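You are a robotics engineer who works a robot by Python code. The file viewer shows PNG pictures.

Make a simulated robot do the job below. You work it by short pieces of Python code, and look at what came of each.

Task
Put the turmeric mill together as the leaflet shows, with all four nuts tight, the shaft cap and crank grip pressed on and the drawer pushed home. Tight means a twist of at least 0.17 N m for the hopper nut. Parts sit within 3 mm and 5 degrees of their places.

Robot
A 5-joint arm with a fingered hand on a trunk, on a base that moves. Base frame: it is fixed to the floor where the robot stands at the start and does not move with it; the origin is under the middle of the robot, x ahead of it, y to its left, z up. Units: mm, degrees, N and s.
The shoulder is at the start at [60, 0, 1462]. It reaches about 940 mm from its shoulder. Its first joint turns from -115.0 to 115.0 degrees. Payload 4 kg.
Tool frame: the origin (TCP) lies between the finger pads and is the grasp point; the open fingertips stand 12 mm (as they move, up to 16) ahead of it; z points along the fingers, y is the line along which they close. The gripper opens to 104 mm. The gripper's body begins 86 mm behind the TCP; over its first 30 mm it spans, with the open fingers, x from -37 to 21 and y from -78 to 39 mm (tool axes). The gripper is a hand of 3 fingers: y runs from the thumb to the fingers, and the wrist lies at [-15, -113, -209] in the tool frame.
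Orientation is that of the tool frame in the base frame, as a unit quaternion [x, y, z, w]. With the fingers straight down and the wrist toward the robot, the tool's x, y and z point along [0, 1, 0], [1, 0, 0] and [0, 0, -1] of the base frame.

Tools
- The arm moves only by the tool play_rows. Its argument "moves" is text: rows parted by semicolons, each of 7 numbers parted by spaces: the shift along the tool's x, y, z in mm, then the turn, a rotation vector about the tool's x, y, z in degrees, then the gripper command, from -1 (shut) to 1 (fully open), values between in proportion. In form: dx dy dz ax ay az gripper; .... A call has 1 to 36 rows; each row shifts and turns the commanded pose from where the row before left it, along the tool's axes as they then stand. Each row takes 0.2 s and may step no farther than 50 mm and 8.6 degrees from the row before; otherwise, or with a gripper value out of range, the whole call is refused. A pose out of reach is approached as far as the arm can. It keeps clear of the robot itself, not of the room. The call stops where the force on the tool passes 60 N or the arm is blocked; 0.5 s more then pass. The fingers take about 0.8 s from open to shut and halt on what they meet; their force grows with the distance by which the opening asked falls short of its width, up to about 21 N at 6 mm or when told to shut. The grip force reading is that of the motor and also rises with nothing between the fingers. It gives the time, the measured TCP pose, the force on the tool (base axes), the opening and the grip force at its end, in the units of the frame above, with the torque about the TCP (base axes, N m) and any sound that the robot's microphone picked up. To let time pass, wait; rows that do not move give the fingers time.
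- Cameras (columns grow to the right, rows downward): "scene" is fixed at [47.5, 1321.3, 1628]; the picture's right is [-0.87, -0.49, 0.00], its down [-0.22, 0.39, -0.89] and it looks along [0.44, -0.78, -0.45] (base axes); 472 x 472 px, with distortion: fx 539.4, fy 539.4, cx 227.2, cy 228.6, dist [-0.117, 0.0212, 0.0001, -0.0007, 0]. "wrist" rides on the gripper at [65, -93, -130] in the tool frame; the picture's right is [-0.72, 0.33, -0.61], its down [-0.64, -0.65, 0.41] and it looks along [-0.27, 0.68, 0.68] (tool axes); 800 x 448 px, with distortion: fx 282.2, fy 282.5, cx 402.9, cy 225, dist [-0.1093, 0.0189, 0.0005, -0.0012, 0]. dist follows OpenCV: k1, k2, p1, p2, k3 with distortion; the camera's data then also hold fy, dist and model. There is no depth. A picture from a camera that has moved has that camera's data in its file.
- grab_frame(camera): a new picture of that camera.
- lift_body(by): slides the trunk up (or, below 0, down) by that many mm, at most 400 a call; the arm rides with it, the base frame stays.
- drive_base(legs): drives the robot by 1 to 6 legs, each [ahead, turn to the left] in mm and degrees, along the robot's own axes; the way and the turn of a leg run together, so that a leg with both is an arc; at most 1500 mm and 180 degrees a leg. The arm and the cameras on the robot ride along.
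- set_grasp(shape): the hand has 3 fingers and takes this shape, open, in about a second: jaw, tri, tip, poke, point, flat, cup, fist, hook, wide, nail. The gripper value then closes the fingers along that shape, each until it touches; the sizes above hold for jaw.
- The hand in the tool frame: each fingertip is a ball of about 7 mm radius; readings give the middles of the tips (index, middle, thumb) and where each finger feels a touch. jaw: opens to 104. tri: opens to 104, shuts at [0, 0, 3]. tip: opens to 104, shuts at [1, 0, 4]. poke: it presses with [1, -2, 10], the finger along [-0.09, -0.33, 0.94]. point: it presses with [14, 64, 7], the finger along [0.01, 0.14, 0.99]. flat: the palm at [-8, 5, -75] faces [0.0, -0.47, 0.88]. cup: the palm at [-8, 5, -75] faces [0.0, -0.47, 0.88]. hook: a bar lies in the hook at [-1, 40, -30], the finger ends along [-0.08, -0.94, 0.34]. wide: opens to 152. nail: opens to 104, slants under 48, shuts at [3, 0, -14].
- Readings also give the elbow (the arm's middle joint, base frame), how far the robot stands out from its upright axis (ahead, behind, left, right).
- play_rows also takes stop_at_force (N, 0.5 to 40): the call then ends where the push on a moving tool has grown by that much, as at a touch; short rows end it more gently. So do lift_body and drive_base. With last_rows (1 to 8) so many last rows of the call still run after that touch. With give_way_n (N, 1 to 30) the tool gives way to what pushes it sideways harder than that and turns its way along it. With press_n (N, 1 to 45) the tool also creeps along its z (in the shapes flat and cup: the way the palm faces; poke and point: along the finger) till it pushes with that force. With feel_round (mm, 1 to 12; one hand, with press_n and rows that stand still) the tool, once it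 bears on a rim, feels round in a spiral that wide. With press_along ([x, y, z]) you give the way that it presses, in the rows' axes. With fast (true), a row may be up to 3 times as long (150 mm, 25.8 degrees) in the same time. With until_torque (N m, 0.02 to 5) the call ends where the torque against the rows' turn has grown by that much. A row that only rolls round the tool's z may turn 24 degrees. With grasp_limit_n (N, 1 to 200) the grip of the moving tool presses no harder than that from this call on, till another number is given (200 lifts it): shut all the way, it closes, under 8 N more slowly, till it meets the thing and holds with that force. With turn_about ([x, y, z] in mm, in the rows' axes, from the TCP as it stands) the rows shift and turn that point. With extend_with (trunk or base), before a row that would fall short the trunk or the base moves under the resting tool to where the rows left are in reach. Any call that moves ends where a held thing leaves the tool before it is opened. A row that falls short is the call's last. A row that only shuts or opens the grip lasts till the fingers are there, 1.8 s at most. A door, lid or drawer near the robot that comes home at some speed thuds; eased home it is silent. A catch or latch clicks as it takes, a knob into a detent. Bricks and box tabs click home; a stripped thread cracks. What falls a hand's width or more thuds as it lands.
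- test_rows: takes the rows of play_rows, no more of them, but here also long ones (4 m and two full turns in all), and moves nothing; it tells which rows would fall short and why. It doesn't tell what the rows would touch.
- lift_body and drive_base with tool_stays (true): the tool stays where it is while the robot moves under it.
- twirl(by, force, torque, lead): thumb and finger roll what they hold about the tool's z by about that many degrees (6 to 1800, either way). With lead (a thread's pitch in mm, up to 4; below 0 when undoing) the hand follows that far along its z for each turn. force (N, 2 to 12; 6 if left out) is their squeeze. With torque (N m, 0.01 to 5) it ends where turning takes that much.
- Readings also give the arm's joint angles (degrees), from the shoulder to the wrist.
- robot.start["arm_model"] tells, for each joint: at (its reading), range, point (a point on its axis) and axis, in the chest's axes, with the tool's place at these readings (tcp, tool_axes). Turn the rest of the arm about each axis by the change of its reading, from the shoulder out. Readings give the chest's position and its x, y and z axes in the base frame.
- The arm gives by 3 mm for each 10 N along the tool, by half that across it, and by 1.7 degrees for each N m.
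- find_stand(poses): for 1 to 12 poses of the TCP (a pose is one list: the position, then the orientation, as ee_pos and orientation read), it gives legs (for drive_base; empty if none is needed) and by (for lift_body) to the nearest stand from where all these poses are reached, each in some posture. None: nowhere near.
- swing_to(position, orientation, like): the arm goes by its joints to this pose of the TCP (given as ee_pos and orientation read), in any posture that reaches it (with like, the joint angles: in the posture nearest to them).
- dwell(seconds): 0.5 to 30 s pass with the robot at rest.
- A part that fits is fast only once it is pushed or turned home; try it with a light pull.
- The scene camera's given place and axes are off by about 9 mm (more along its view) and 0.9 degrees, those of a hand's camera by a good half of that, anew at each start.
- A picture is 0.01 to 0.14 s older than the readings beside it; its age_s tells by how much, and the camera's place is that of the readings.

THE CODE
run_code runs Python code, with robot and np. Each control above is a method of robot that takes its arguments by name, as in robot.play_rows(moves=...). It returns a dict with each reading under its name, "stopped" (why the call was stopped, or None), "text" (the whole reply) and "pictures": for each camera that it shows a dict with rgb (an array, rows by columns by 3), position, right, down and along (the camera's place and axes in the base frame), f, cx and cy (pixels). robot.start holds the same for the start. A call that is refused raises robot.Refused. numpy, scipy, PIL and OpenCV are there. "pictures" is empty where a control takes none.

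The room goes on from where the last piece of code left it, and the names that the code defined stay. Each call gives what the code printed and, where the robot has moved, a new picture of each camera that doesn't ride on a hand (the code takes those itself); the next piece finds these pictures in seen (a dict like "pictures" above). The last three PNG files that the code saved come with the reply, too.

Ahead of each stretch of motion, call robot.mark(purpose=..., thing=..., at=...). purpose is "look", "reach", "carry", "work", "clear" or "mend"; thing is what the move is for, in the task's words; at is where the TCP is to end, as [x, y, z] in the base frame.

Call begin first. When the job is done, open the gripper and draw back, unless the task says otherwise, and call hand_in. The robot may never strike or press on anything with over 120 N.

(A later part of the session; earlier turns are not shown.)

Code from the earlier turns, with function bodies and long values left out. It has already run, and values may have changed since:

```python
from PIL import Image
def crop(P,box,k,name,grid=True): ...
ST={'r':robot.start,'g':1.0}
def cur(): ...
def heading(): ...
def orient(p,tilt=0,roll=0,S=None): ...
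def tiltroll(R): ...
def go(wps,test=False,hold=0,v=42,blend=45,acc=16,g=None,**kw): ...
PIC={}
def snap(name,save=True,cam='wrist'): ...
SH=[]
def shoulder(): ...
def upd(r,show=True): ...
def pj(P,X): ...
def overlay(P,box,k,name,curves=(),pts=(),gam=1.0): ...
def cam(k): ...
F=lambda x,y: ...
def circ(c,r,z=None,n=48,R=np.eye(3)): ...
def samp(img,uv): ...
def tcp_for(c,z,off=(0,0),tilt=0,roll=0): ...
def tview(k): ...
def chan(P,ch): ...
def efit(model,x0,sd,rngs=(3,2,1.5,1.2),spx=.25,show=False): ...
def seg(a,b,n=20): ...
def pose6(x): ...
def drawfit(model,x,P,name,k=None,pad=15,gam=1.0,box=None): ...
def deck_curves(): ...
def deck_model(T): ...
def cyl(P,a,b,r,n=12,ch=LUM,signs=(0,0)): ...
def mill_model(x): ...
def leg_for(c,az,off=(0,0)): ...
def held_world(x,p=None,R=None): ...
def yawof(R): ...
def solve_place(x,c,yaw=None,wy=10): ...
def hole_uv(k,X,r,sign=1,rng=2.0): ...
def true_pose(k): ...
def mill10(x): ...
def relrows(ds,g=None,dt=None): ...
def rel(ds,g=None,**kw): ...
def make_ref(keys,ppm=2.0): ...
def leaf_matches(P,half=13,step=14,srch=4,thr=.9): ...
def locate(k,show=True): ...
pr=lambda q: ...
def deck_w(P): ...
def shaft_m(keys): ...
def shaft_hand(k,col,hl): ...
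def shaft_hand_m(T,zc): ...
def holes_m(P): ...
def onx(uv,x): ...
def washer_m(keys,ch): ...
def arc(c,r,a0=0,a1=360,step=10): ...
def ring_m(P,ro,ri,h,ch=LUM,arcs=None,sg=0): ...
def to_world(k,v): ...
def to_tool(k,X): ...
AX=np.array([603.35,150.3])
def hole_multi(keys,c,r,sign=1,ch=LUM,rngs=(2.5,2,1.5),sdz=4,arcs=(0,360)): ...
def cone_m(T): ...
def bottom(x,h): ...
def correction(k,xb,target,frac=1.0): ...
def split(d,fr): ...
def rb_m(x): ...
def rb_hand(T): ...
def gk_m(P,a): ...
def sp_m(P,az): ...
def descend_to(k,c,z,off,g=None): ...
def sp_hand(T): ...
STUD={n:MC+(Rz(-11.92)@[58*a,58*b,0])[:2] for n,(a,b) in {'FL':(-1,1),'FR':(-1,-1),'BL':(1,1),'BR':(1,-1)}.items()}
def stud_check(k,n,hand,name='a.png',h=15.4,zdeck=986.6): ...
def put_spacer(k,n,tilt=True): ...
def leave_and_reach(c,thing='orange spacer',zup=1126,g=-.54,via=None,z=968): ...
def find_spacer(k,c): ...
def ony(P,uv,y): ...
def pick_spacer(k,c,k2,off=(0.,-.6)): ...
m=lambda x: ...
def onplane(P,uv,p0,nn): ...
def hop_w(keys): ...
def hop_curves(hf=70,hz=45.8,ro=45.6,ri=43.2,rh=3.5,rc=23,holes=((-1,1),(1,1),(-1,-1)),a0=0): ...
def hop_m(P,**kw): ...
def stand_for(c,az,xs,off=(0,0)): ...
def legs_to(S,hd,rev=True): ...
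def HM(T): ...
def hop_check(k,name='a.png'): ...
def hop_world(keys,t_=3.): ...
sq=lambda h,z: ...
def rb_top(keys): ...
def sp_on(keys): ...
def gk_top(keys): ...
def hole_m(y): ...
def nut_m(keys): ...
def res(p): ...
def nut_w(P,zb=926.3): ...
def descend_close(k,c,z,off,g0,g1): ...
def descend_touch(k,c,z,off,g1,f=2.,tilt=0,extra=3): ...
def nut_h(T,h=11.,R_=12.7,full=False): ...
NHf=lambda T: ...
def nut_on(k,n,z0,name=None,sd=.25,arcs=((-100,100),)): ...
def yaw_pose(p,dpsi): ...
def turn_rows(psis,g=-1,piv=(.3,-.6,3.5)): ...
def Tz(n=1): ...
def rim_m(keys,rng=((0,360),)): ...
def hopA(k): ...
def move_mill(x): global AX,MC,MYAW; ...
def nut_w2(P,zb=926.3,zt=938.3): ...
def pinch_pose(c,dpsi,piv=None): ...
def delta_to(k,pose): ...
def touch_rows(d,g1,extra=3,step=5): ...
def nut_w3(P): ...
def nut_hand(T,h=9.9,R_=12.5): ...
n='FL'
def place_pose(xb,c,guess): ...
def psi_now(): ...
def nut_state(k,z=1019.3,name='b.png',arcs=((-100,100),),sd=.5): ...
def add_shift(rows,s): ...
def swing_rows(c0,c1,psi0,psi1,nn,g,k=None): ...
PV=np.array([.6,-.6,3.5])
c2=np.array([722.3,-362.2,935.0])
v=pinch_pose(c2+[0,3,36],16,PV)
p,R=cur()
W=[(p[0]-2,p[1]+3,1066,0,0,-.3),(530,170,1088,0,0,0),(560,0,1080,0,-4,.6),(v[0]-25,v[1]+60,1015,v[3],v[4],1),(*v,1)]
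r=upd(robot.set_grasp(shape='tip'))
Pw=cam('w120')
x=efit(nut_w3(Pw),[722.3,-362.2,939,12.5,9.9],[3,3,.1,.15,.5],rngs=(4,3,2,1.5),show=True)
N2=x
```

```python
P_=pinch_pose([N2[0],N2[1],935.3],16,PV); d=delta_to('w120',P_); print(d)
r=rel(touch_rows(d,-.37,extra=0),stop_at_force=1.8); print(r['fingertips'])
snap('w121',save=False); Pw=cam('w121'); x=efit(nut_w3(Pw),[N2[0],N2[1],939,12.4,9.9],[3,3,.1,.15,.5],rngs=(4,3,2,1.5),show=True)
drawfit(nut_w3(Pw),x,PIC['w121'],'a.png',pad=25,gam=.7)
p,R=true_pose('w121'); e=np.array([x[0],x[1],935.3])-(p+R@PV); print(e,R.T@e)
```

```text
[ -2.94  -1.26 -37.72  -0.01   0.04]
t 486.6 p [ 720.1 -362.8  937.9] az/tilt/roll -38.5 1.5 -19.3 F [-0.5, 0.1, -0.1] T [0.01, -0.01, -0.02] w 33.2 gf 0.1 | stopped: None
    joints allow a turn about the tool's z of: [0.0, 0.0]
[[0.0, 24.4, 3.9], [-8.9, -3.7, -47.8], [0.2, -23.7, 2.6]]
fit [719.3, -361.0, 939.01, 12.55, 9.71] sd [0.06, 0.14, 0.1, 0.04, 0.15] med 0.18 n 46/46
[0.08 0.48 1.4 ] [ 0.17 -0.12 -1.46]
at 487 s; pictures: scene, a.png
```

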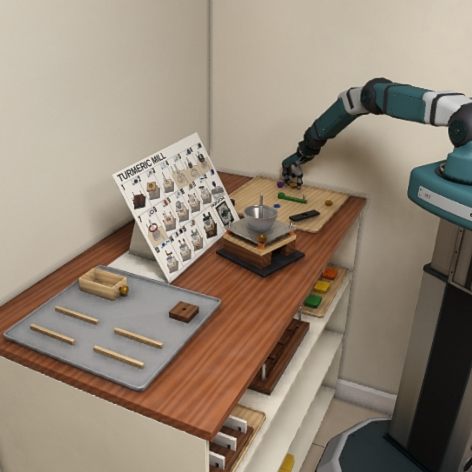

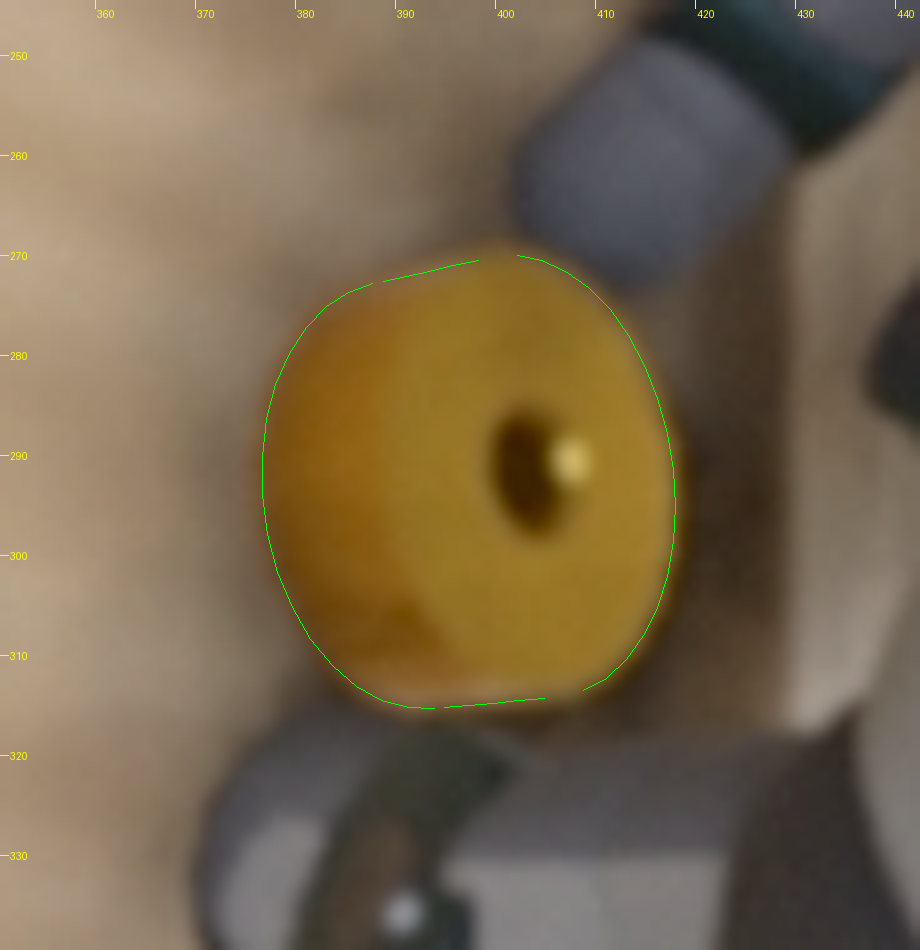

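```python
r=rel([(0,0,.5,0,0,-1),(0,0,0,0,0,-1)],grasp_limit_n=7)
assert 'touch' in r['text']
robot.mark(purpose='carry',thing='nut',at=[*STUD['BL'],1030])
p,R=cur(); t0,r0=tiltroll(R)
r=go([(p[0],p[1]+3,p[2]+35,t0,r0),(650,-318,1060,t0,r0),(600,-298,1120,t0,r0)],v=40,acc=9,blend=25,hold=1)
snap('w122',save=False); T=tview('w122')
NH=efit(nut_hand(T),[-.6,-.4,1.2,11.5,0],[.5,1,.5,3,2],rngs=(3,2,1.5),show=True); drawfit(nut_hand(T),NH,PIC['w122'],'a.png',pad=20,gam=.7)
print(shoulder(),heading())
```

```text
t 487.9 p [ 720.2 -362.8  938.2] az/tilt/roll -38.4 1.6 -19.2 F [-0.2, 0.0, 1.1] T [0.04, -0.03, 0.01] w 19.2 gf 6.9 | stopped: None
    touch: [[-0.5, 11.7, 3.7], -, [1.4, -12.4, 2.9]]
    joints allow a turn about the tool's z of: [0.0, 0.0]
t 490.6 p [ 599.  -296.7 1120.6] az/tilt/roll -40.3 1.8 -18.9 F [-0.5, -0.3, -0.3] T [0.02, -0.02, -0.01] w 19.0 gf 7.2 | stopped: None
    touch: [[-0.7, 11.0, 3.5], -, [0.3, -12.5, 2.9]]
    joints allow a turn about the tool's z of: [0.0, 0.0]
fit [-0.61, -0.62, -0.11, 13.14, -0.96] sd [0.24, 0.17, 0.33, 0.49, 0.57] med 0.21 n 50/60
[ 125.03  105.99 1343.42] 62.47148239065943
at 491 s; pictures: scene, a.png
```

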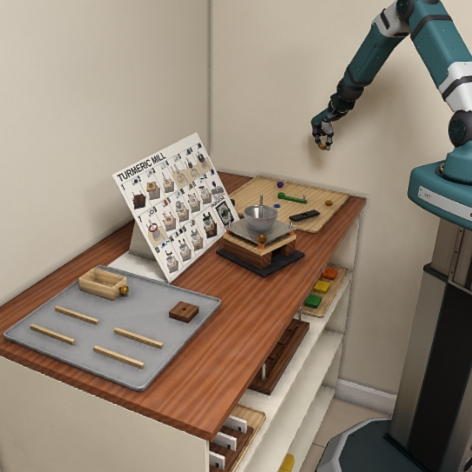

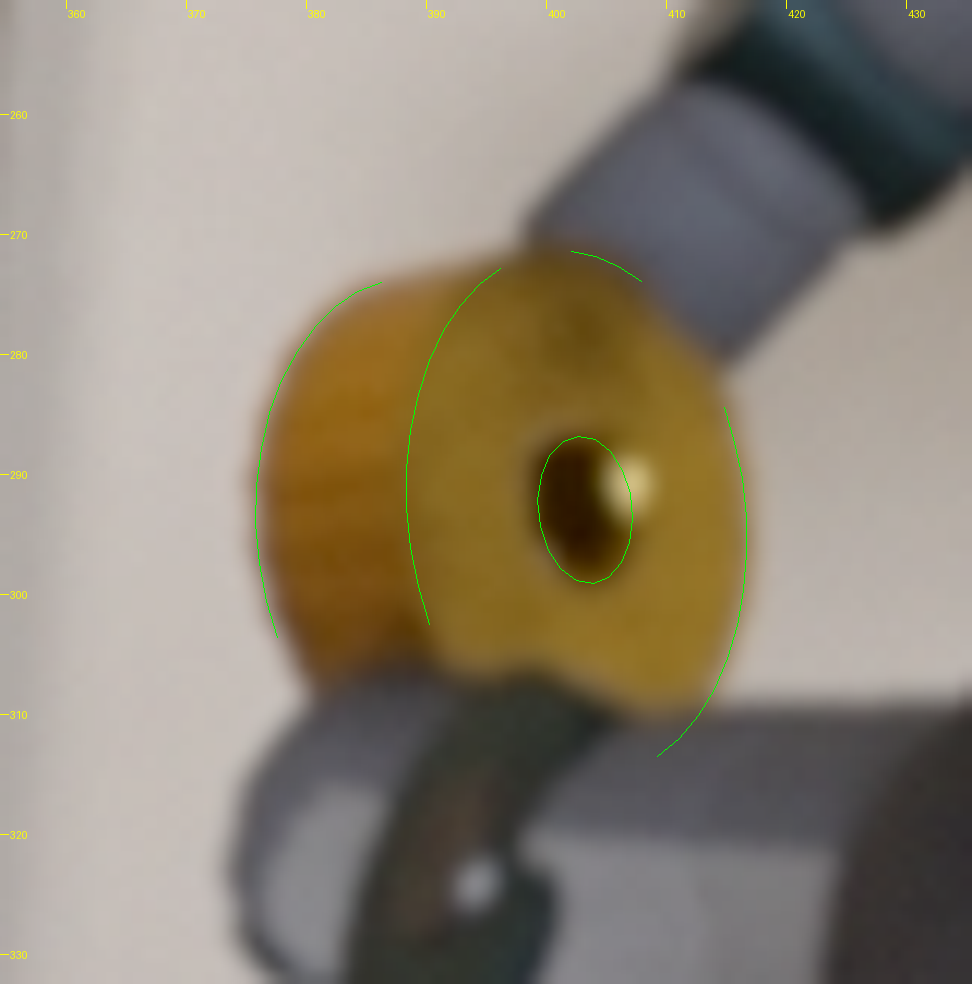

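```python
r=upd(robot.drive_base(legs=[[0,37.6],[274,-15]])); SH.clear()
print(r['robot x, y, heading'], shoulder(), heading())
n='BL'; STUD['BL']=STUD['BL']+np.array([0,-.3])
b=bottom(NH,12); v=place_pose([*b,NH[3]*.9,0],np.array([*STUD[n],1027]),(1.5,-19)); print(v)
R=orient(v[:3],v[3],v[4]); print('pinch az',np.degrees(np.arctan2(R[1,1],R[0,1])),'axis in tool',[R.T@(np.array([*AX,z])-v[:3]) for z in (1054,1101)])
snap('w123'); locate('w123')
```

```text
t 494.5 p [ 683.2  197.9 1119.2] az/tilt/roll -18.1 1.6 -19.1 F [-0.5, -0.1, -0.6] T [0.0, 0.01, -0.01] w 19.4 gf 7.1 | stopped: None
    touch: [[0.3, 11.7, 3.2], -, [-0.6, -11.8, 2.7]]
[87.0, 327.4, 84.7] [  89.91  388.62 1342.46] 85.01462394537832
[ 679.61  183.56 1038.98    1.59  -19.19]
pinch az -4.2019099097475365 axis in tool [array([-47.65, -68.92,  -5.37]), array([-57.28, -68.92, -51.37])]
leaflet 284 med 0.04 d [-0.04, -0.47, 0.51, 0.06, 0.04, 0.02] TCP [ 682.69  198.15 1119.8 ]
at 494 s; pictures: scene, w123.png
```

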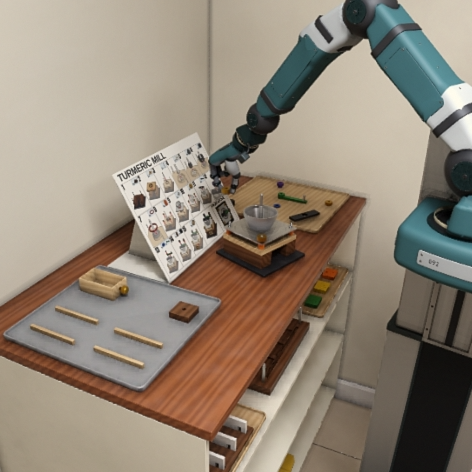

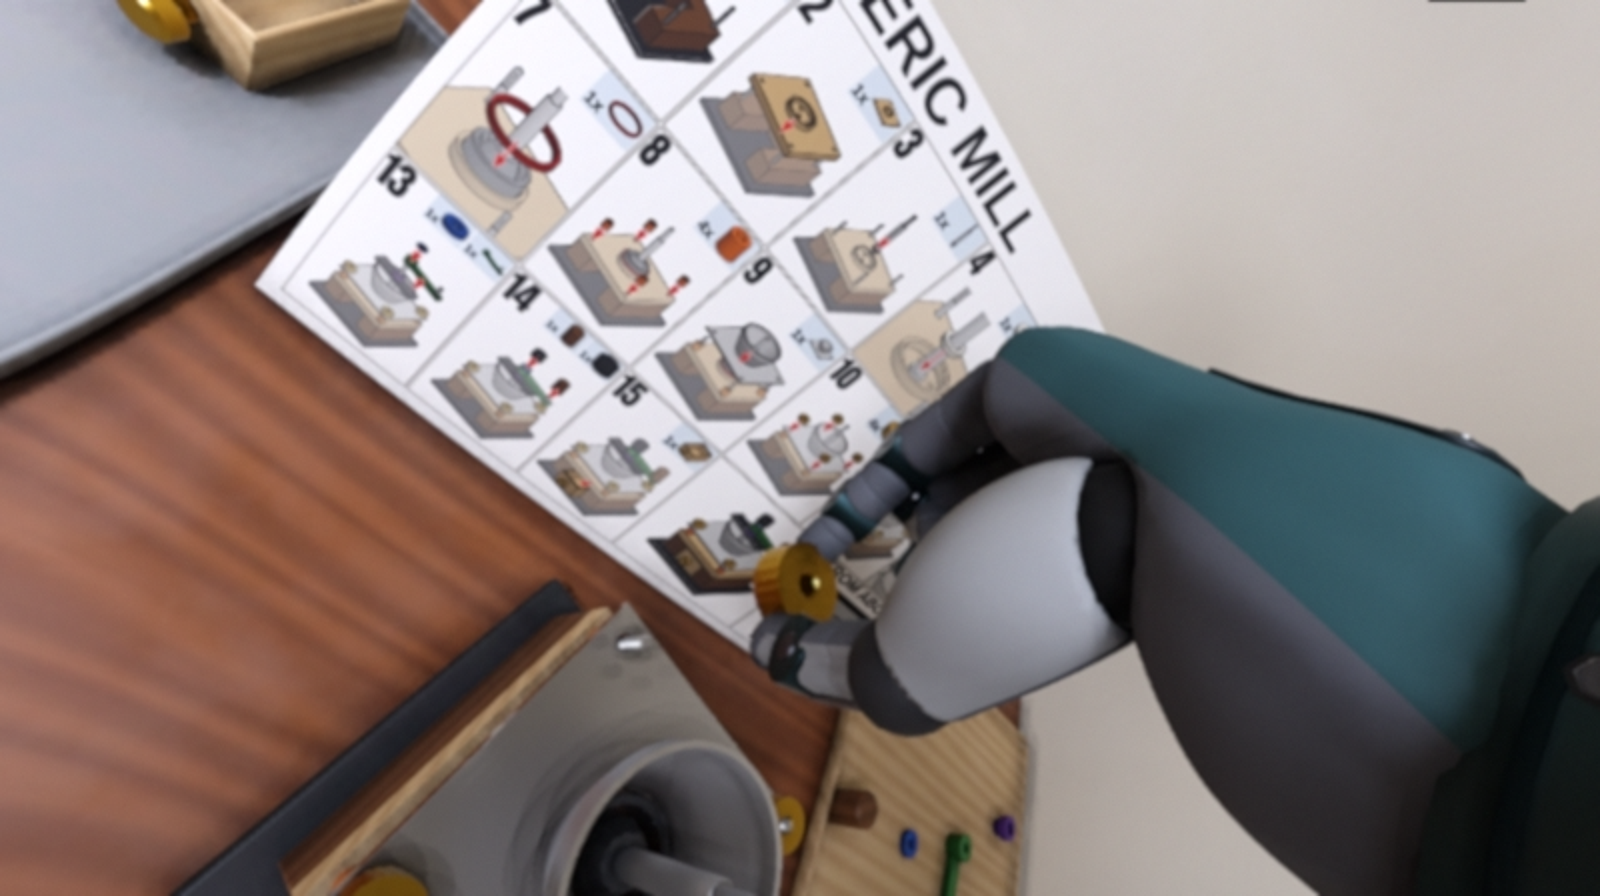

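```python
d=delta_to('w123',v); print(d)
r=rel([(*(d[:2]*l),d[2]*f,*(d[3:]*l)) for l,f in zip((.25,.4,.3,.05,0,0),(.08,.2,.27,.25,.14,.06))]+[(0,0,0)])
snap('w124'); locate('w124'); T=tview('w124')
NH=efit(nut_hand(T),NH,[.4,1,.3,3,2],rngs=(3,2,1.5),show=True)
stud_check('w124',n,nut_hand(T)(NH),zdeck=1006.8); print(to_world('w124',bottom(NH,12)),STUD[n])
```

```text
[ -3.08 -14.59 -80.83  -0.06  -0.45]
t 496.1 p [ 680.7  185.  1039.4] az/tilt/roll -19.3 1.5 -19.0 F [-0.2, 0.2, 0.5] T [0.0, -0.04, 0.0] w 19.4 gf 7.0 | stopped: None
    touch: [[0.2, 10.9, 3.6], -, [0.9, -12.1, 2.9]]
    joints allow a turn about the tool's z of: [0.0, 0.0]
leaflet 213 med 0.04 d [-0.04, -0.48, 0.4, -0.06, 0.01, 0.03] TCP [ 680.24  184.35 1039.26]
fit [0.05, -0.75, -0.16, 9.93, 1.51] sd [0.18, 0.12, 0.24, 0.4, 0.46] med 0.25 n 53/60
[ 679.89  183.23 1027.27] [679.17 183.23]
at 496 s; pictures: scene, w124.png, a.png
```

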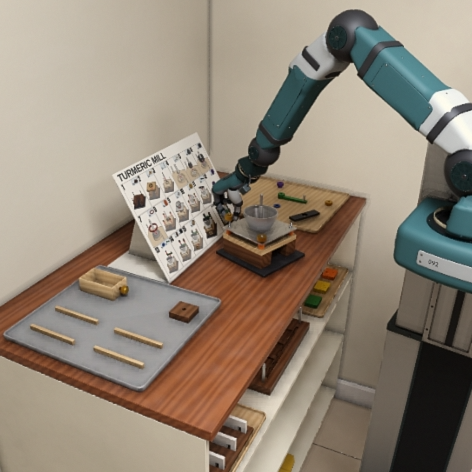

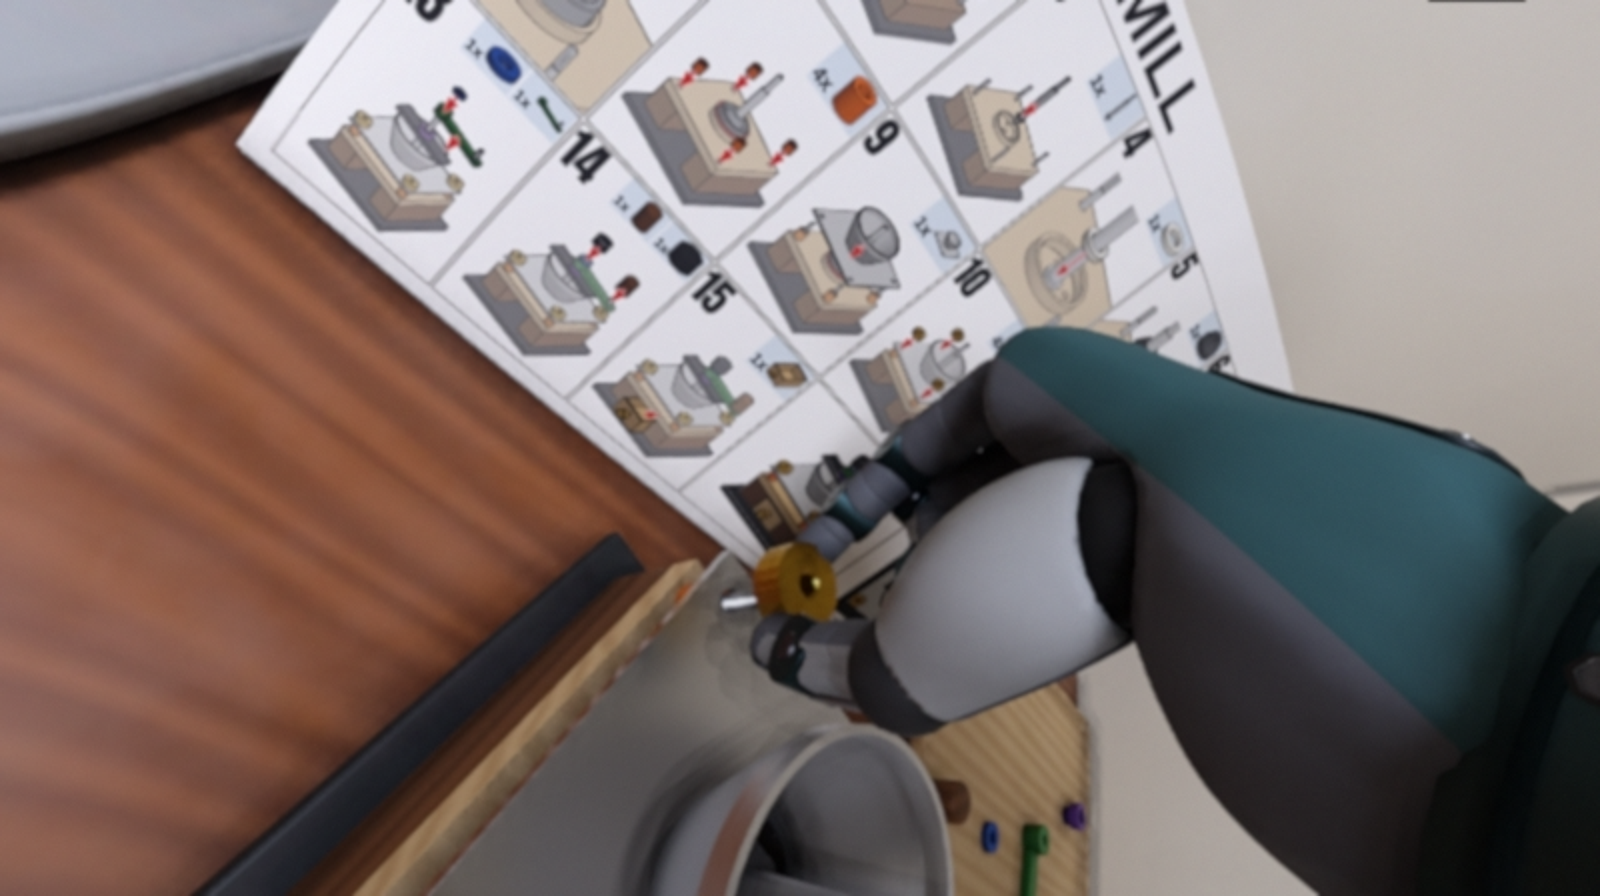

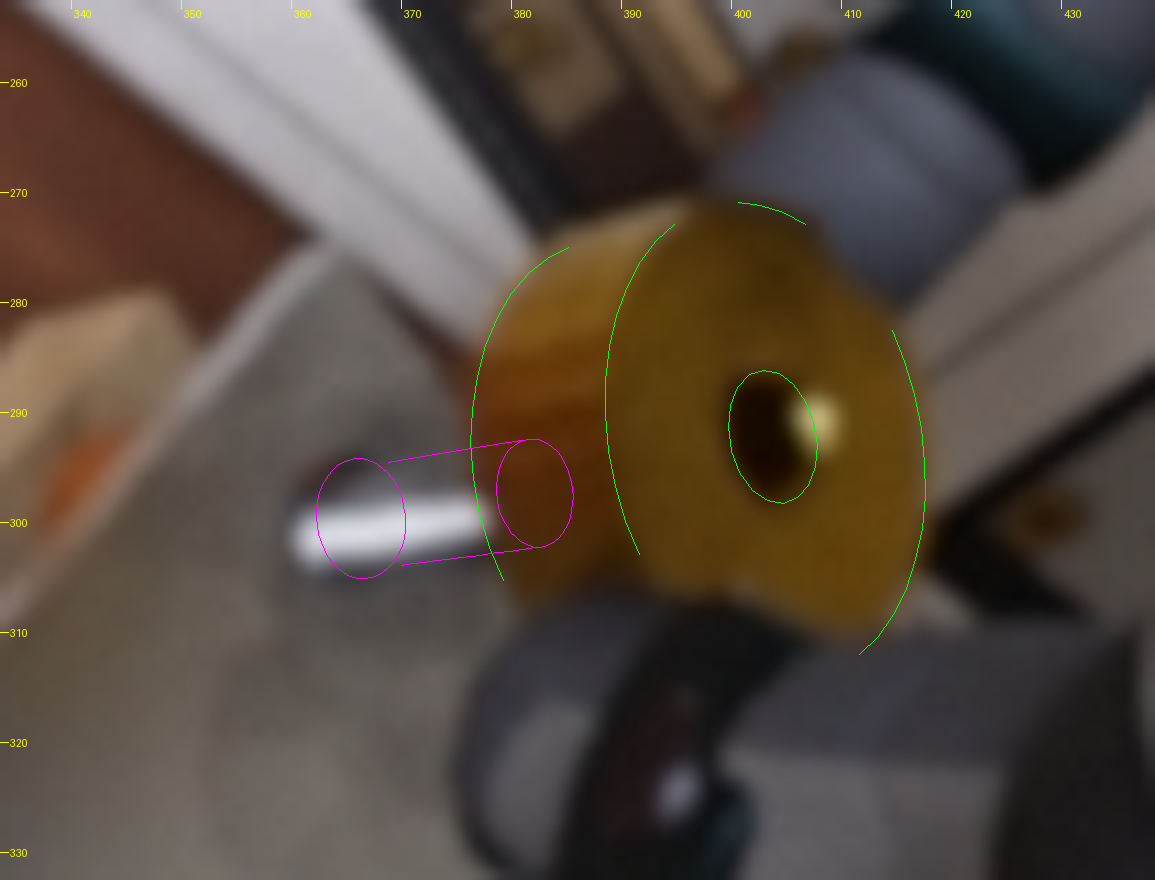

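```python
ims=[]
for k in ('w123','w102','w100'):
    P=cam(k); u=pj(P,np.array([*STUD[n],1017])); ims.append(overlay(PIC[k],(u[0]-16,u[1]-16,u[0]+16,u[1]+16),15,'t.png',[(pj(P,circ(STUD[n],3,1021.5)),1),(pj(P,circ(STUD[n],3,1006.8)),1)]+[(pj(P,X),1) for _,X,_,_ in cyl(P,[*STUD[n],1007],[*STUD[n],1021.5],3)]))
im=Image.new('RGB',(1440,480))
for i,a in enumerate(ims): im.paste(a,(480*i,0))
im.save('t.png')
for k in ('w123','w102','w100'):
    P=cam(k); c=np.array([*STUD[n],1015]); print(k,pj(P,c+[1,0,0])-pj(P,c),pj(P,c+[0,1,0])-pj(P,c))
```

```text
w123 [ 0.56 -1.06] [-0.87 -0.64]
w102 [ 0.56 -1.51] [-2.02 -0.27]
w100 [ 1.07 -0.91] [-1.54 -1.17]
at 496 s; pictures: t.png
```

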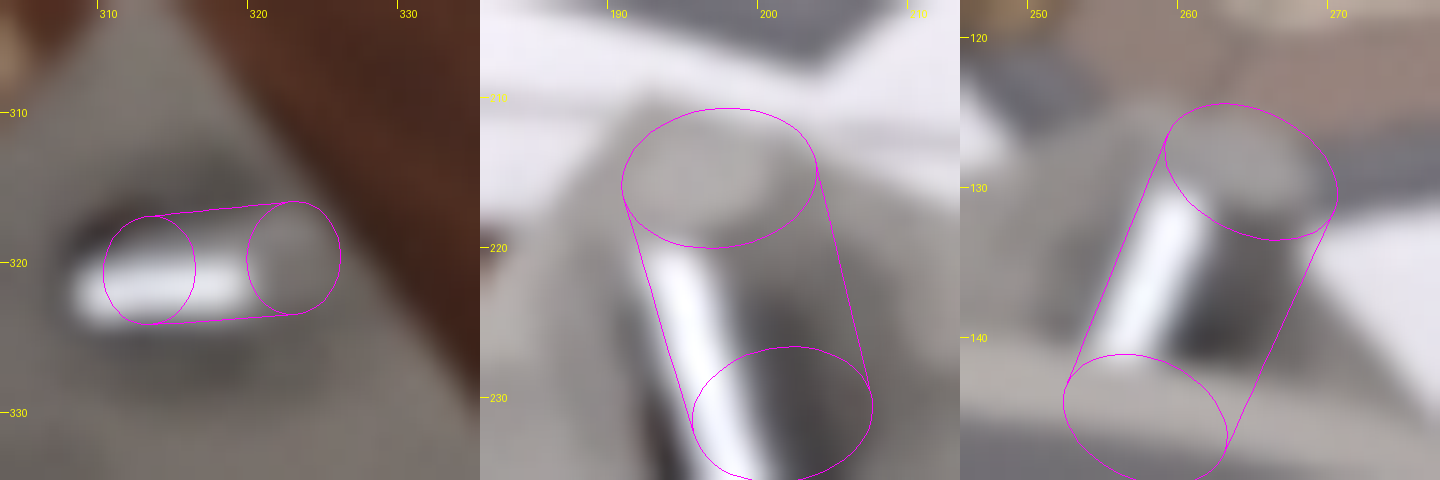

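```python
STUD['BL']=np.array([679.1,183.6])
r=rel([(-.4,.2,-2),(-.2,.1,-2)]+[(0,0,-1)]*3+[(0,0,-1.5)]*8,stop_at_force=2.2)
snap('w125',save=False); locate('w125'); T=tview('w125')
NH=efit(nut_hand(T),NH,[.4,1,.3,3,2],rngs=(3,2,1.5),show=True)
stud_check('w125',n,nut_hand(T)(NH),zdeck=1006.8); print(to_world('w125',NH[:3]),STUD[n])
```

```text
t 499.4 p [ 679.1  184.1 1021.5] az/tilt/roll -19.5 1.5 -19.3 F [-0.2, -2.8, -1.0] T [-0.04, 0.01, -0.01] w 19.2 gf 6.7 | stopped: stopped in row 13: the force on the tool changed by as much as was asked; the commanded pose now lies on the row's line, as far along as the tool got
    touch: [[0.6, 11.0, 3.7], -, [-1.1, -12.7, 2.6]]
    joints allow a turn about the tool's z of: [0.0, 0.0]
    stopped in row 13: the force on the tool changed by as much as was asked; the commanded pose now lies on the row's line, as far along as the tool got
leaflet 195 med 0.04 d [0.27, -0.68, 0.39, 0.03, 0.03, 0.02] TCP [ 679.36  183.77 1021.69]
fit [-0.27, -1.7, -0.17, 11.87, -0.26] sd [0.17, 0.12, 0.24, 0.38, 0.51] med 0.20 n 60/60
[ 678.96  182.09 1021.88] [679.1 183.6]
at 499 s; pictures: scene, a.png
```

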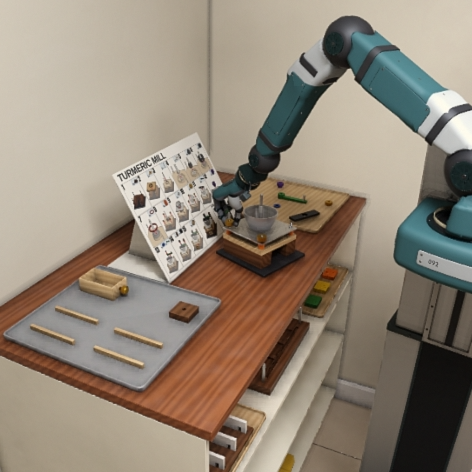

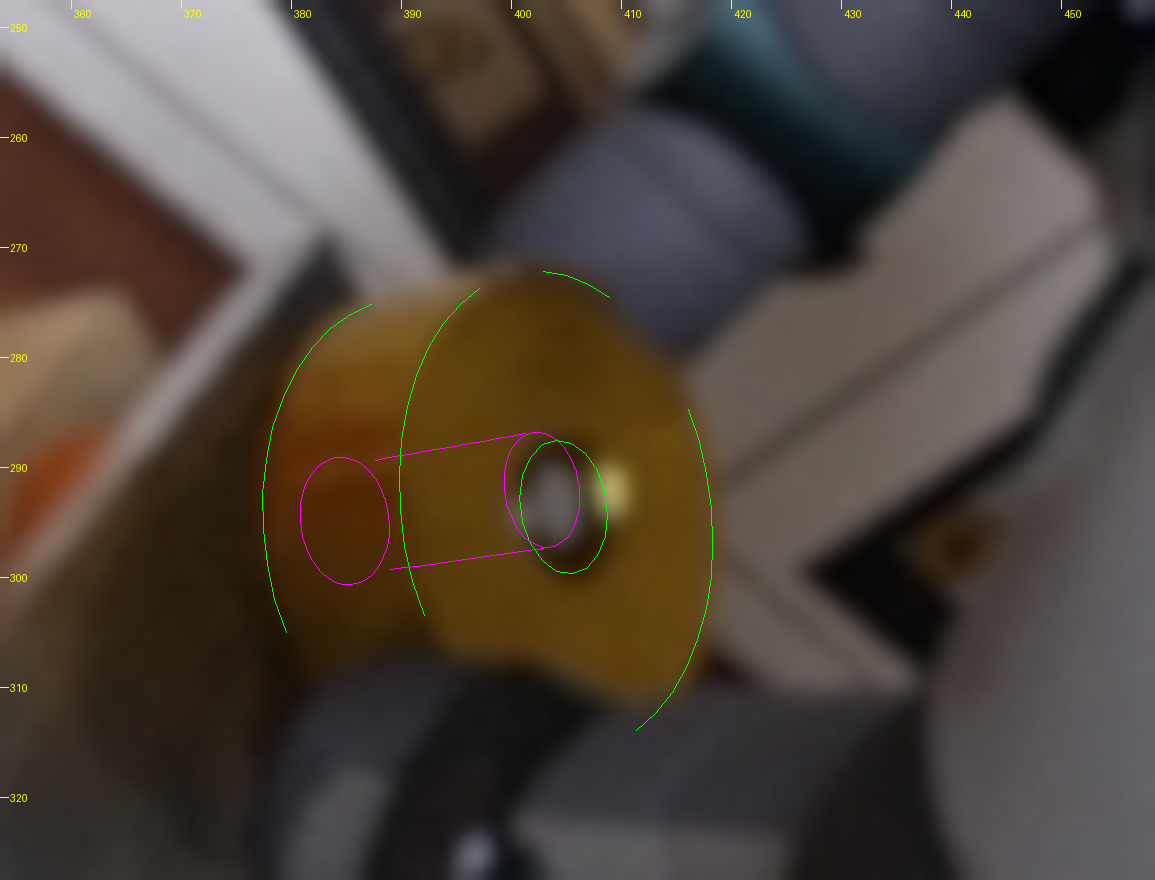

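```python
STUD['BL']=np.array([678.7,182.7]); PV=np.array([.3,-.6,3.5])
robot.mark(purpose='work',thing='nut',at=[*STUD[n],1019.5])
p,R=true_pose('w125')
r=rel([(0,0,0,0,0,-.38)]+swing_rows(p+R@PV,[*STUD[n],1016.7],psi_now(),0,5,-.38,'w125')+[(0,0,0,0,0,-.38)],grasp_limit_n=12)
e,x=nut_state('w126',z=1022.3)
```

```text
t 501.7 p [ 679.5  182.8 1020. ] az/tilt/roll -20.6 0.1 -0.5 F [0.1, 0.8, -1.0] T [0.0, -0.01, 0.01] w 32.7 gf 0.1 | stopped: None
    joints allow a turn about the tool's z of: [0.0, 0.0]
leaflet 240 med 0.04 d [-0.15, -0.13, 0.99, 0.05, -0.0, -0.08] TCP [ 679.25  183.42 1020.57]
nut [679.05 182.34  12.39] pinch->nut world [ 0.26 -1.56  1.73] tool [-1.38  0.78 -1.72] psi 0.5
at 502 s; pictures: scene, b.png
```

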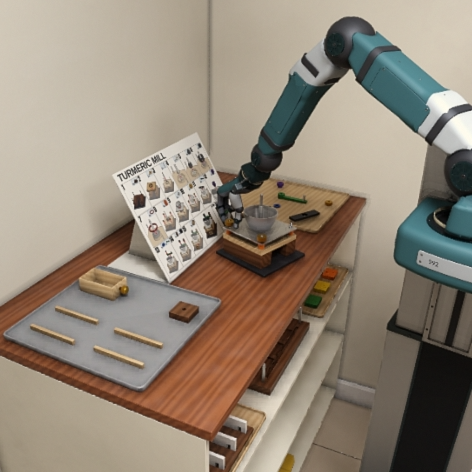

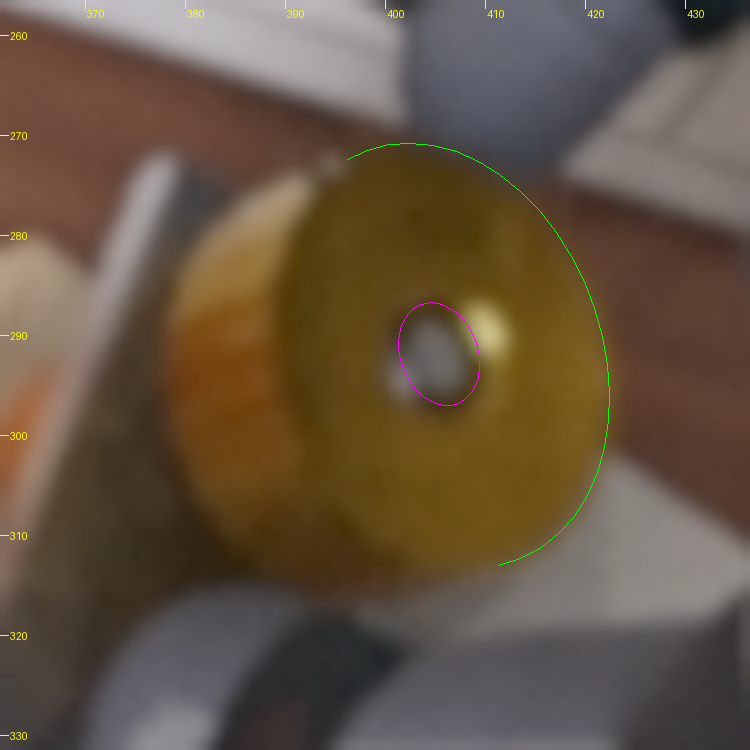

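```python
STUD['BL']=np.array([679.0,182.4])
r=rel([(0,-1.2,-.3)])
r=upd(robot.twirl(by=1200,force=11,torque=0.13,lead=0.35)); print(r['text'][-120:]); ST['g']=-.4
e,x=nut_state('w127')
```

```text
t 502.2 p [ 680.4  182.5 1021. ] az/tilt/roll -20.6 0.1 -0.5 F [-0.3, 0.1, -0.9] T [-0.03, 0.03, 0.04] w 32.7 gf 0.1 | stopped: None
    joints allow a turn about the tool's z of: [0.0, 0.0]
t 548.3 p [ 679.6  182.2 1019.8] az/tilt/roll -20.6 0.1 -0.5 F [0.1, 0.9, 0.5] T [0.0, 0.02, -0.01] w 28.1 gf 0.1 | stopped: the twist at the wrist rose to the torque asked for
    mean force: [0.12, -0.86, -0.11]
    fingers rolled: 888.0
    strokes: 22
    stopped: the twist at the wrist rose to the torque asked for
], [0.0001, 0.0002, 1.0]]
fingers rolled: 888.0
strokes: 22
stopped: the twist at the wrist rose to the torque asked for
leaflet 240 med 0.04 d [0.07, 0.5, -0.43, 0.05, 0.0, -0.06] TCP [ 679.01  182.91 1019.23]
nut [678.94 182.28  12.36] pinch->nut world [ 0.38 -1.1   0.08] tool [-0.9   0.74 -0.07] psi 0.5
at 548 s; pictures: scene, b.png
```

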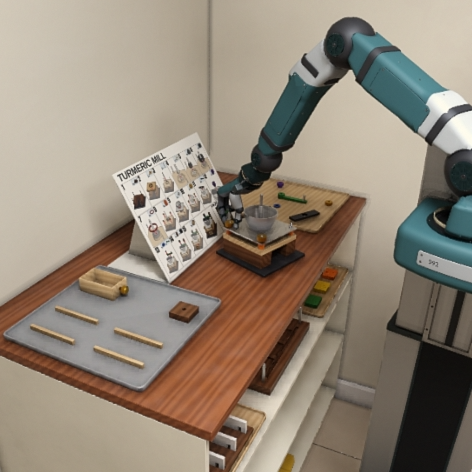

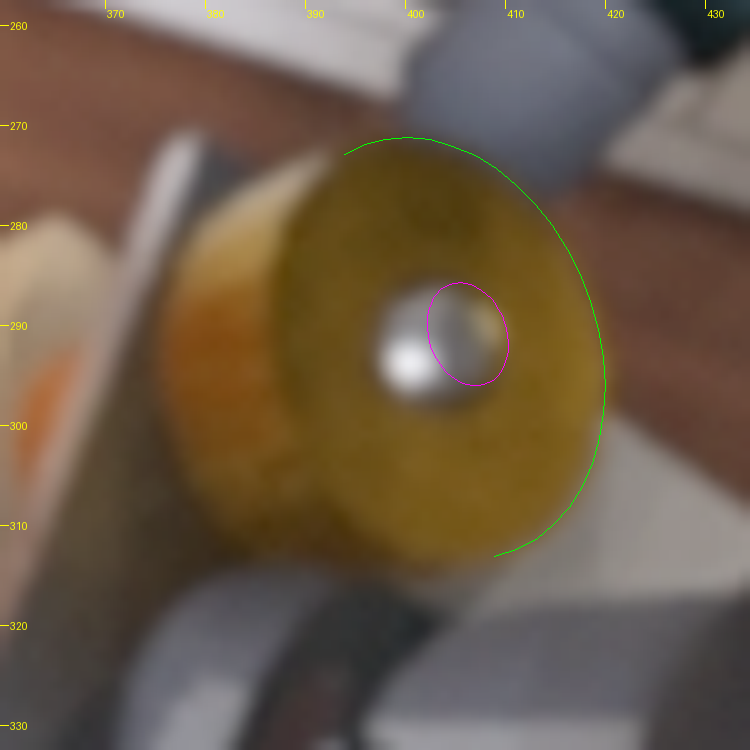

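```python
r=rel([(0,0,3,0,0,-.36),(1,3,12,0,0,-.36),(1,4,20,0,0,-.2),(0,2,12,0,0,.6)])
r=upd(robot.set_grasp(shape='tri')); ST['g']=1
PV=np.array([0,.3,3.4]); STUD['BL']=np.array([678.9,182.3])
snap('w128',save=False); locate('w128')
v=pinch_pose([*STUD[n],1016.3],12,PV); d=delta_to('w128',v); print(d)
rows=[(*(d[:2]*l),d[2]*f,*(d[3:]*a_),-.36) for l,f,a_ in zip((0,0,.2,.4,.4,0,0,0),(.01,.04,.1,.2,.25,.2,.13,.07),(.1,.2,.3,.3,.1,0,0,0))]
r=rel(rows+[(0,0,0,0,0,-.36)],stop_at_force=4)
e,x=nut_state('w129')
```

```text
t 549.6 p [ 682.2  191.7 1066.7] az/tilt/roll -19.9 0.1 -0.4 F [0.4, 0.2, 0.2] T [0.02, 0.01, 0.0] w 82.5 gf 0.1 | stopped: None
    joints allow a turn about the tool's z of: [0.0, 0.0]
t 550.5 p [ 682.4  191.6 1066.7] az/tilt/roll -19.9 0.1 -0.4 F [-0.1, -0.3, -0.7] T [-0.04, -0.01, -0.02] w 100.4 gf 0.1 | stopped: None
leaflet 294 med 0.04 d [-0.32, -0.7, -0.25, 0.08, 0.03, -0.02] TCP [ 681.29  191.8  1065.93]
[ -2.6   -8.96 -46.27   0.75 -13.89]
t 553.5 p [ 678.7  182.5 1020.1] az/tilt/roll -20.1 1.0 -14.1 F [0.8, -0.9, 0.4] T [0.0, 0.01, 0.01] w 31.1 gf 0.0 | stopped: None
    joints allow a turn about the tool's z of: [0.0, 0.0]
leaflet 199 med 0.04 d [-0.59, -0.61, -0.02, -0.01, 0.02, 0.05] TCP [ 678.75  182.4  1019.55]
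nut [679.   182.18  12.38] pinch->nut world [ 0.03  0.32 -0.39] tool [ 0.38 -0.02  0.34] psi 11.8
at 553 s; pictures: scene, b.png
```

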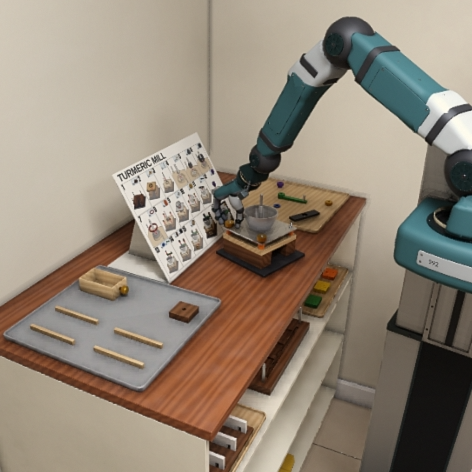

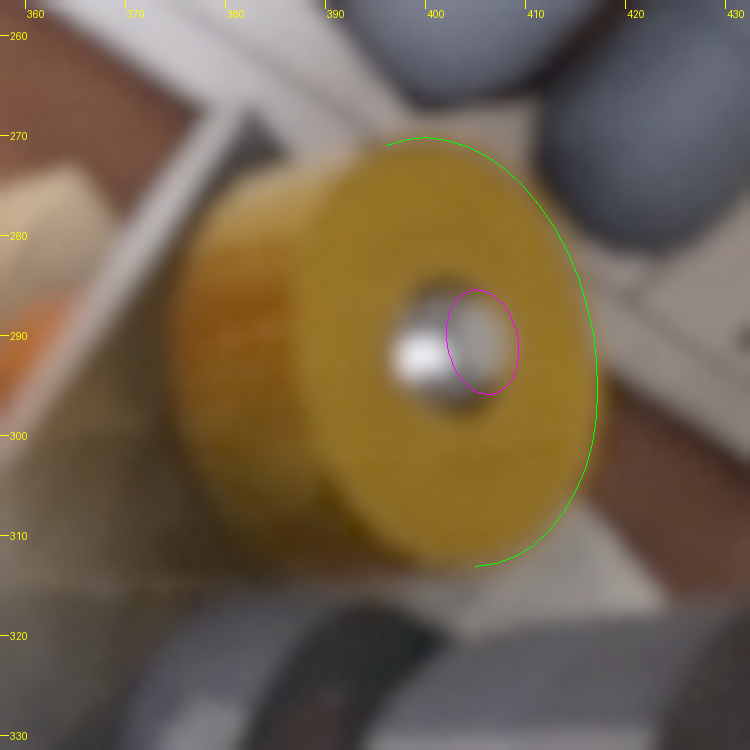

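```python
def tighten(psis,shift=(0,0,0)):
    r=rel([(0,0,0,0,0,-1)]*2,grasp_limit_n=12)
    assert np.hypot(*r['wrist_force'][:2])<4
    r=rel([(0,0,0)]*2+add_shift(turn_rows(psis,piv=PV),shift)+[(0,0,0)]*2,until_torque=.28,grasp_limit_n=21); print(r['fingertips'],psi_now())
    return r
a=psi_now(); r=tighten([a-2,a-5,a-9,a-13,a-17,a-20],(0,-.4,0)); print(Tz(1))
```

```text
t 554.8 p [ 680.2  182.1 1019.1] az/tilt/roll -20.1 1.0 -14.1 F [1.9, -1.2, -0.1] T [0.02, 0.01, -0.02] w 17.0 gf 10.9 | stopped: None
    mean force: [0.76, -0.28, 0.07]
    touch: [[6.4, 10.7, 4.3], [-6.0, 9.4, 3.1], [0.5, -12.6, 3.0]]
    joints allow a turn about the tool's z of: [0.0, 0.0]
t 556.9 p [ 678.   181.6 1018.8] az/tilt/roll -21.4 -0.1 9.6 F [0.3, -3.3, 0.4] T [-0.01, 0.03, 0.1] w 11.9 gf 20.8 | stopped: None
    mean force: [-0.08, -2.5, -0.33]
    touch: [[10.0, 9.9, 5.6], [-7.7, 8.1, 2.2], [-1.8, -11.8, 1.8]]
    joints allow a turn about the tool's z of: [0.0, 0.0]
[[10.6, 13.4, 4.8], [-9.8, 10.6, 3.6], [-3.7, -16.1, 2.3]] -8.123687304667072
[[-0.03 -0.04  0.13]]
at 557 s; pictures: scene
```

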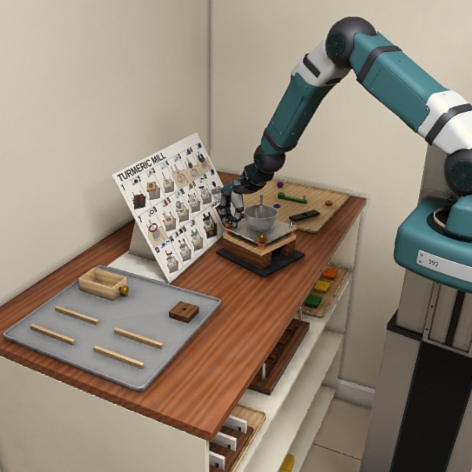

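```python
e,x=nut_state('w130',arcs=((-80,-45),(75,100))); crop(PIC['w130'],(340,220,500,400),6,'a.png')
```

```text
leaflet 254 med 0.05 d [0.22, -0.54, 0.55, -0.04, 0.04, -0.01] TCP [ 677.96  181.1  1019.31]
nut [678.12 182.83  12.38] pinch->nut world [-0.25  1.57 -0.12] tool [ 1.24 -0.98  0.25] psi -8.0
at 557 s; pictures: b.png, a.png
```

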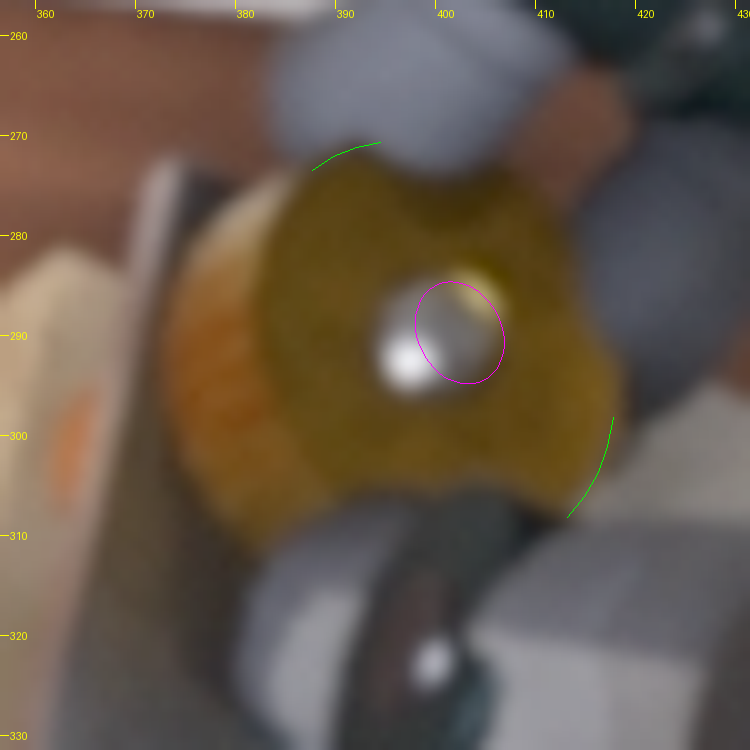

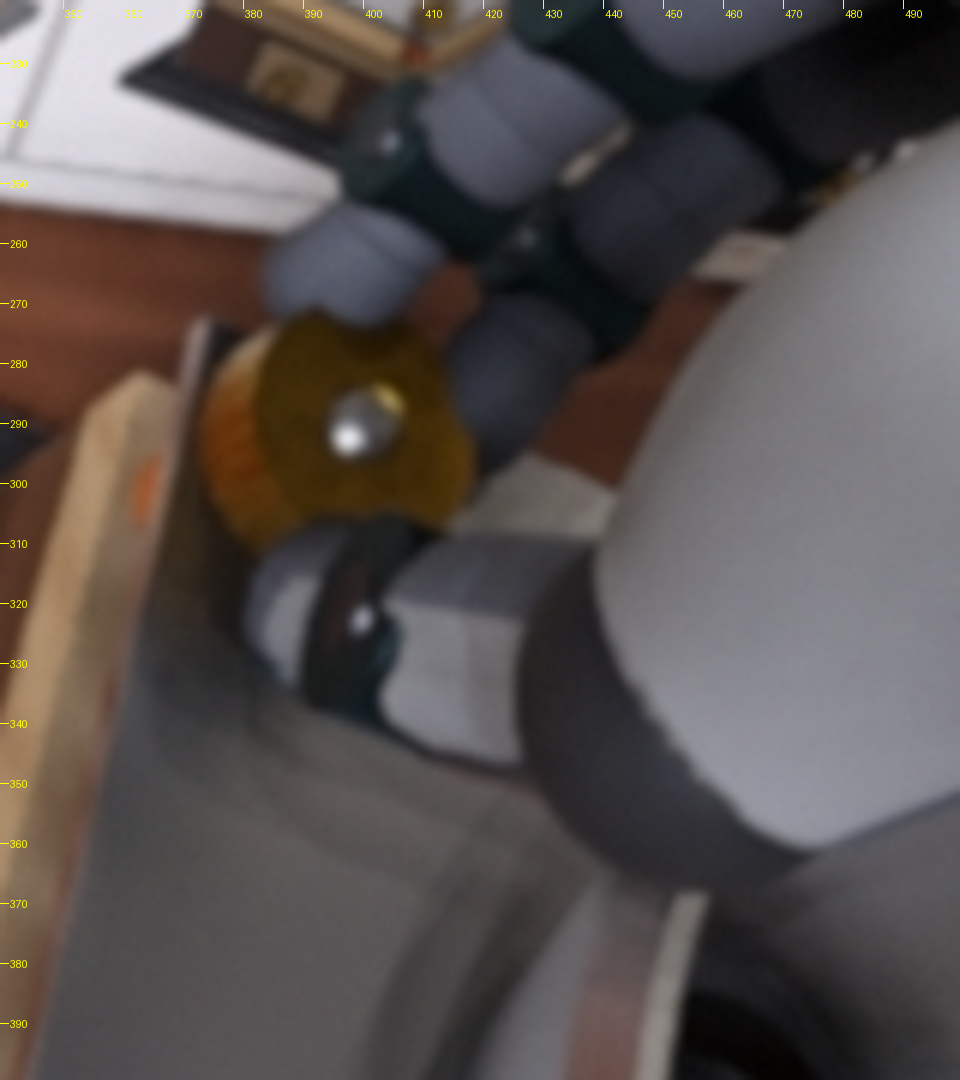

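```python
p,R=cur(); s=R@np.array([2.,0,0]); s[2]=0
r=rel(add_shift(turn_rows([-10,-12,-14],piv=PV),s)+[(0,0,0)]*2,until_torque=.17); print(r['fingertips'],psi_now()); print(Tz(1))
e,x=nut_state('w131',arcs=((-80,-45),(75,100)))
```

```text
t 558.5 p [ 678.2  182.  1018.9] az/tilt/roll -21.5 1.1 16.4 F [-3.2, -8.2, 0.2] T [-0.05, 0.02, 0.23] w 11.9 gf 21.3 | stopped: None
    mean force: [-3.42, -7.67, -0.13]
    touch: [[8.6, 10.4, 5.2], [-7.1, 7.8, 4.4], [-0.9, -11.9, 3.3]]
    joints allow a turn about the tool's z of: [0.0, 0.0]
[[10.4, 12.5, 5.0], [-9.8, 10.6, 3.6], [-3.7, -16.1, 1.5]] -13.668476330182829
[[-0.11  0.05  0.18]]
leaflet 262 med 0.05 d [0.0, -0.74, 0.69, 0.01, -0.04, -0.0] TCP [ 677.84  181.34 1019.34]
nut [678.53 182.53  12.35] pinch->nut world [ 0.11  0.87 -0.19] tool [ 0.73 -0.4   0.33] psi -13.7
at 559 s; pictures: scene, b.png
```

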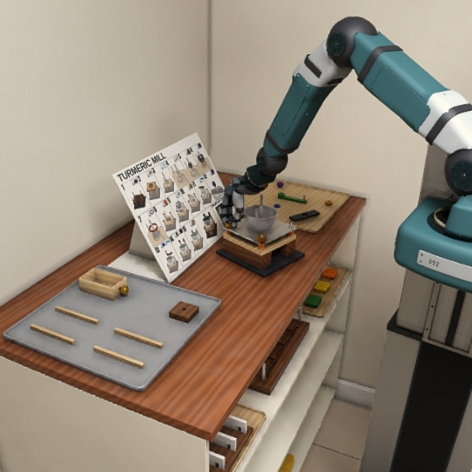

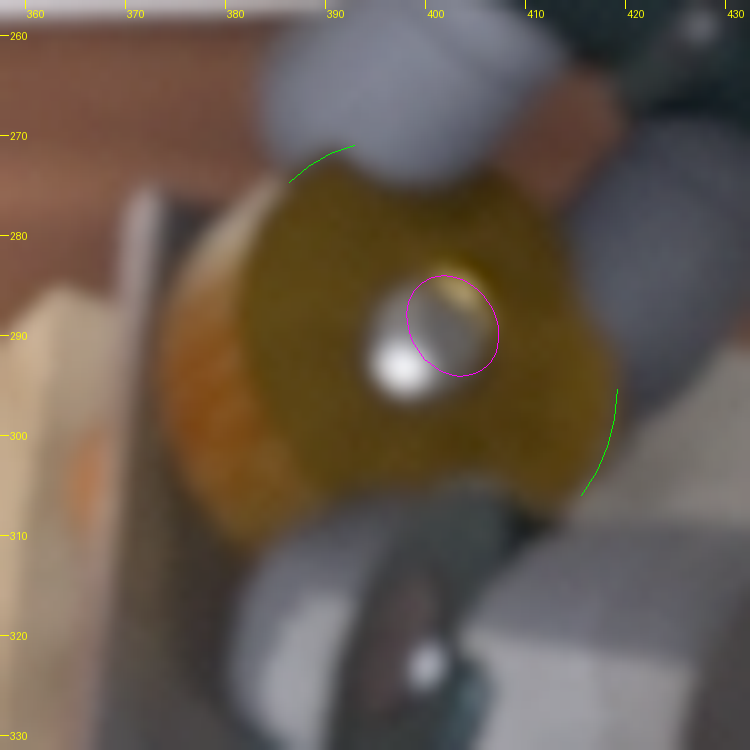

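```python
r=rel(add_shift(turn_rows([-15,-16.3],piv=PV),[-.3,-.7,0])+[(0,0,0)]*2,until_torque=.1); print(r['fingertips'],psi_now()); print(Tz(2))
```

```text
t 560.0 p [ 677.4  181.8 1019.5] az/tilt/roll -21.7 1.6 19.3 F [-3.7, -9.5, 0.0] T [-0.07, 0.06, 0.21] w 12.6 gf 20.7 | stopped: None
    mean force: [-4.41, -10.84, 0.34]
    touch: [[5.1, 10.9, 5.1], [-5.3, 8.0, 3.7], [2.0, -13.0, 2.5]]
    joints allow a turn about the tool's z of: [0.0, 0.0]
[[7.5, 15.0, 4.5], [-9.0, 11.1, 2.7], [-0.9, -17.0, 2.7]] -16.11399225723711
[[-0.09 -0.02  0.21]
 [-0.07  0.04  0.29]]
at 561 s; pictures: scene
```

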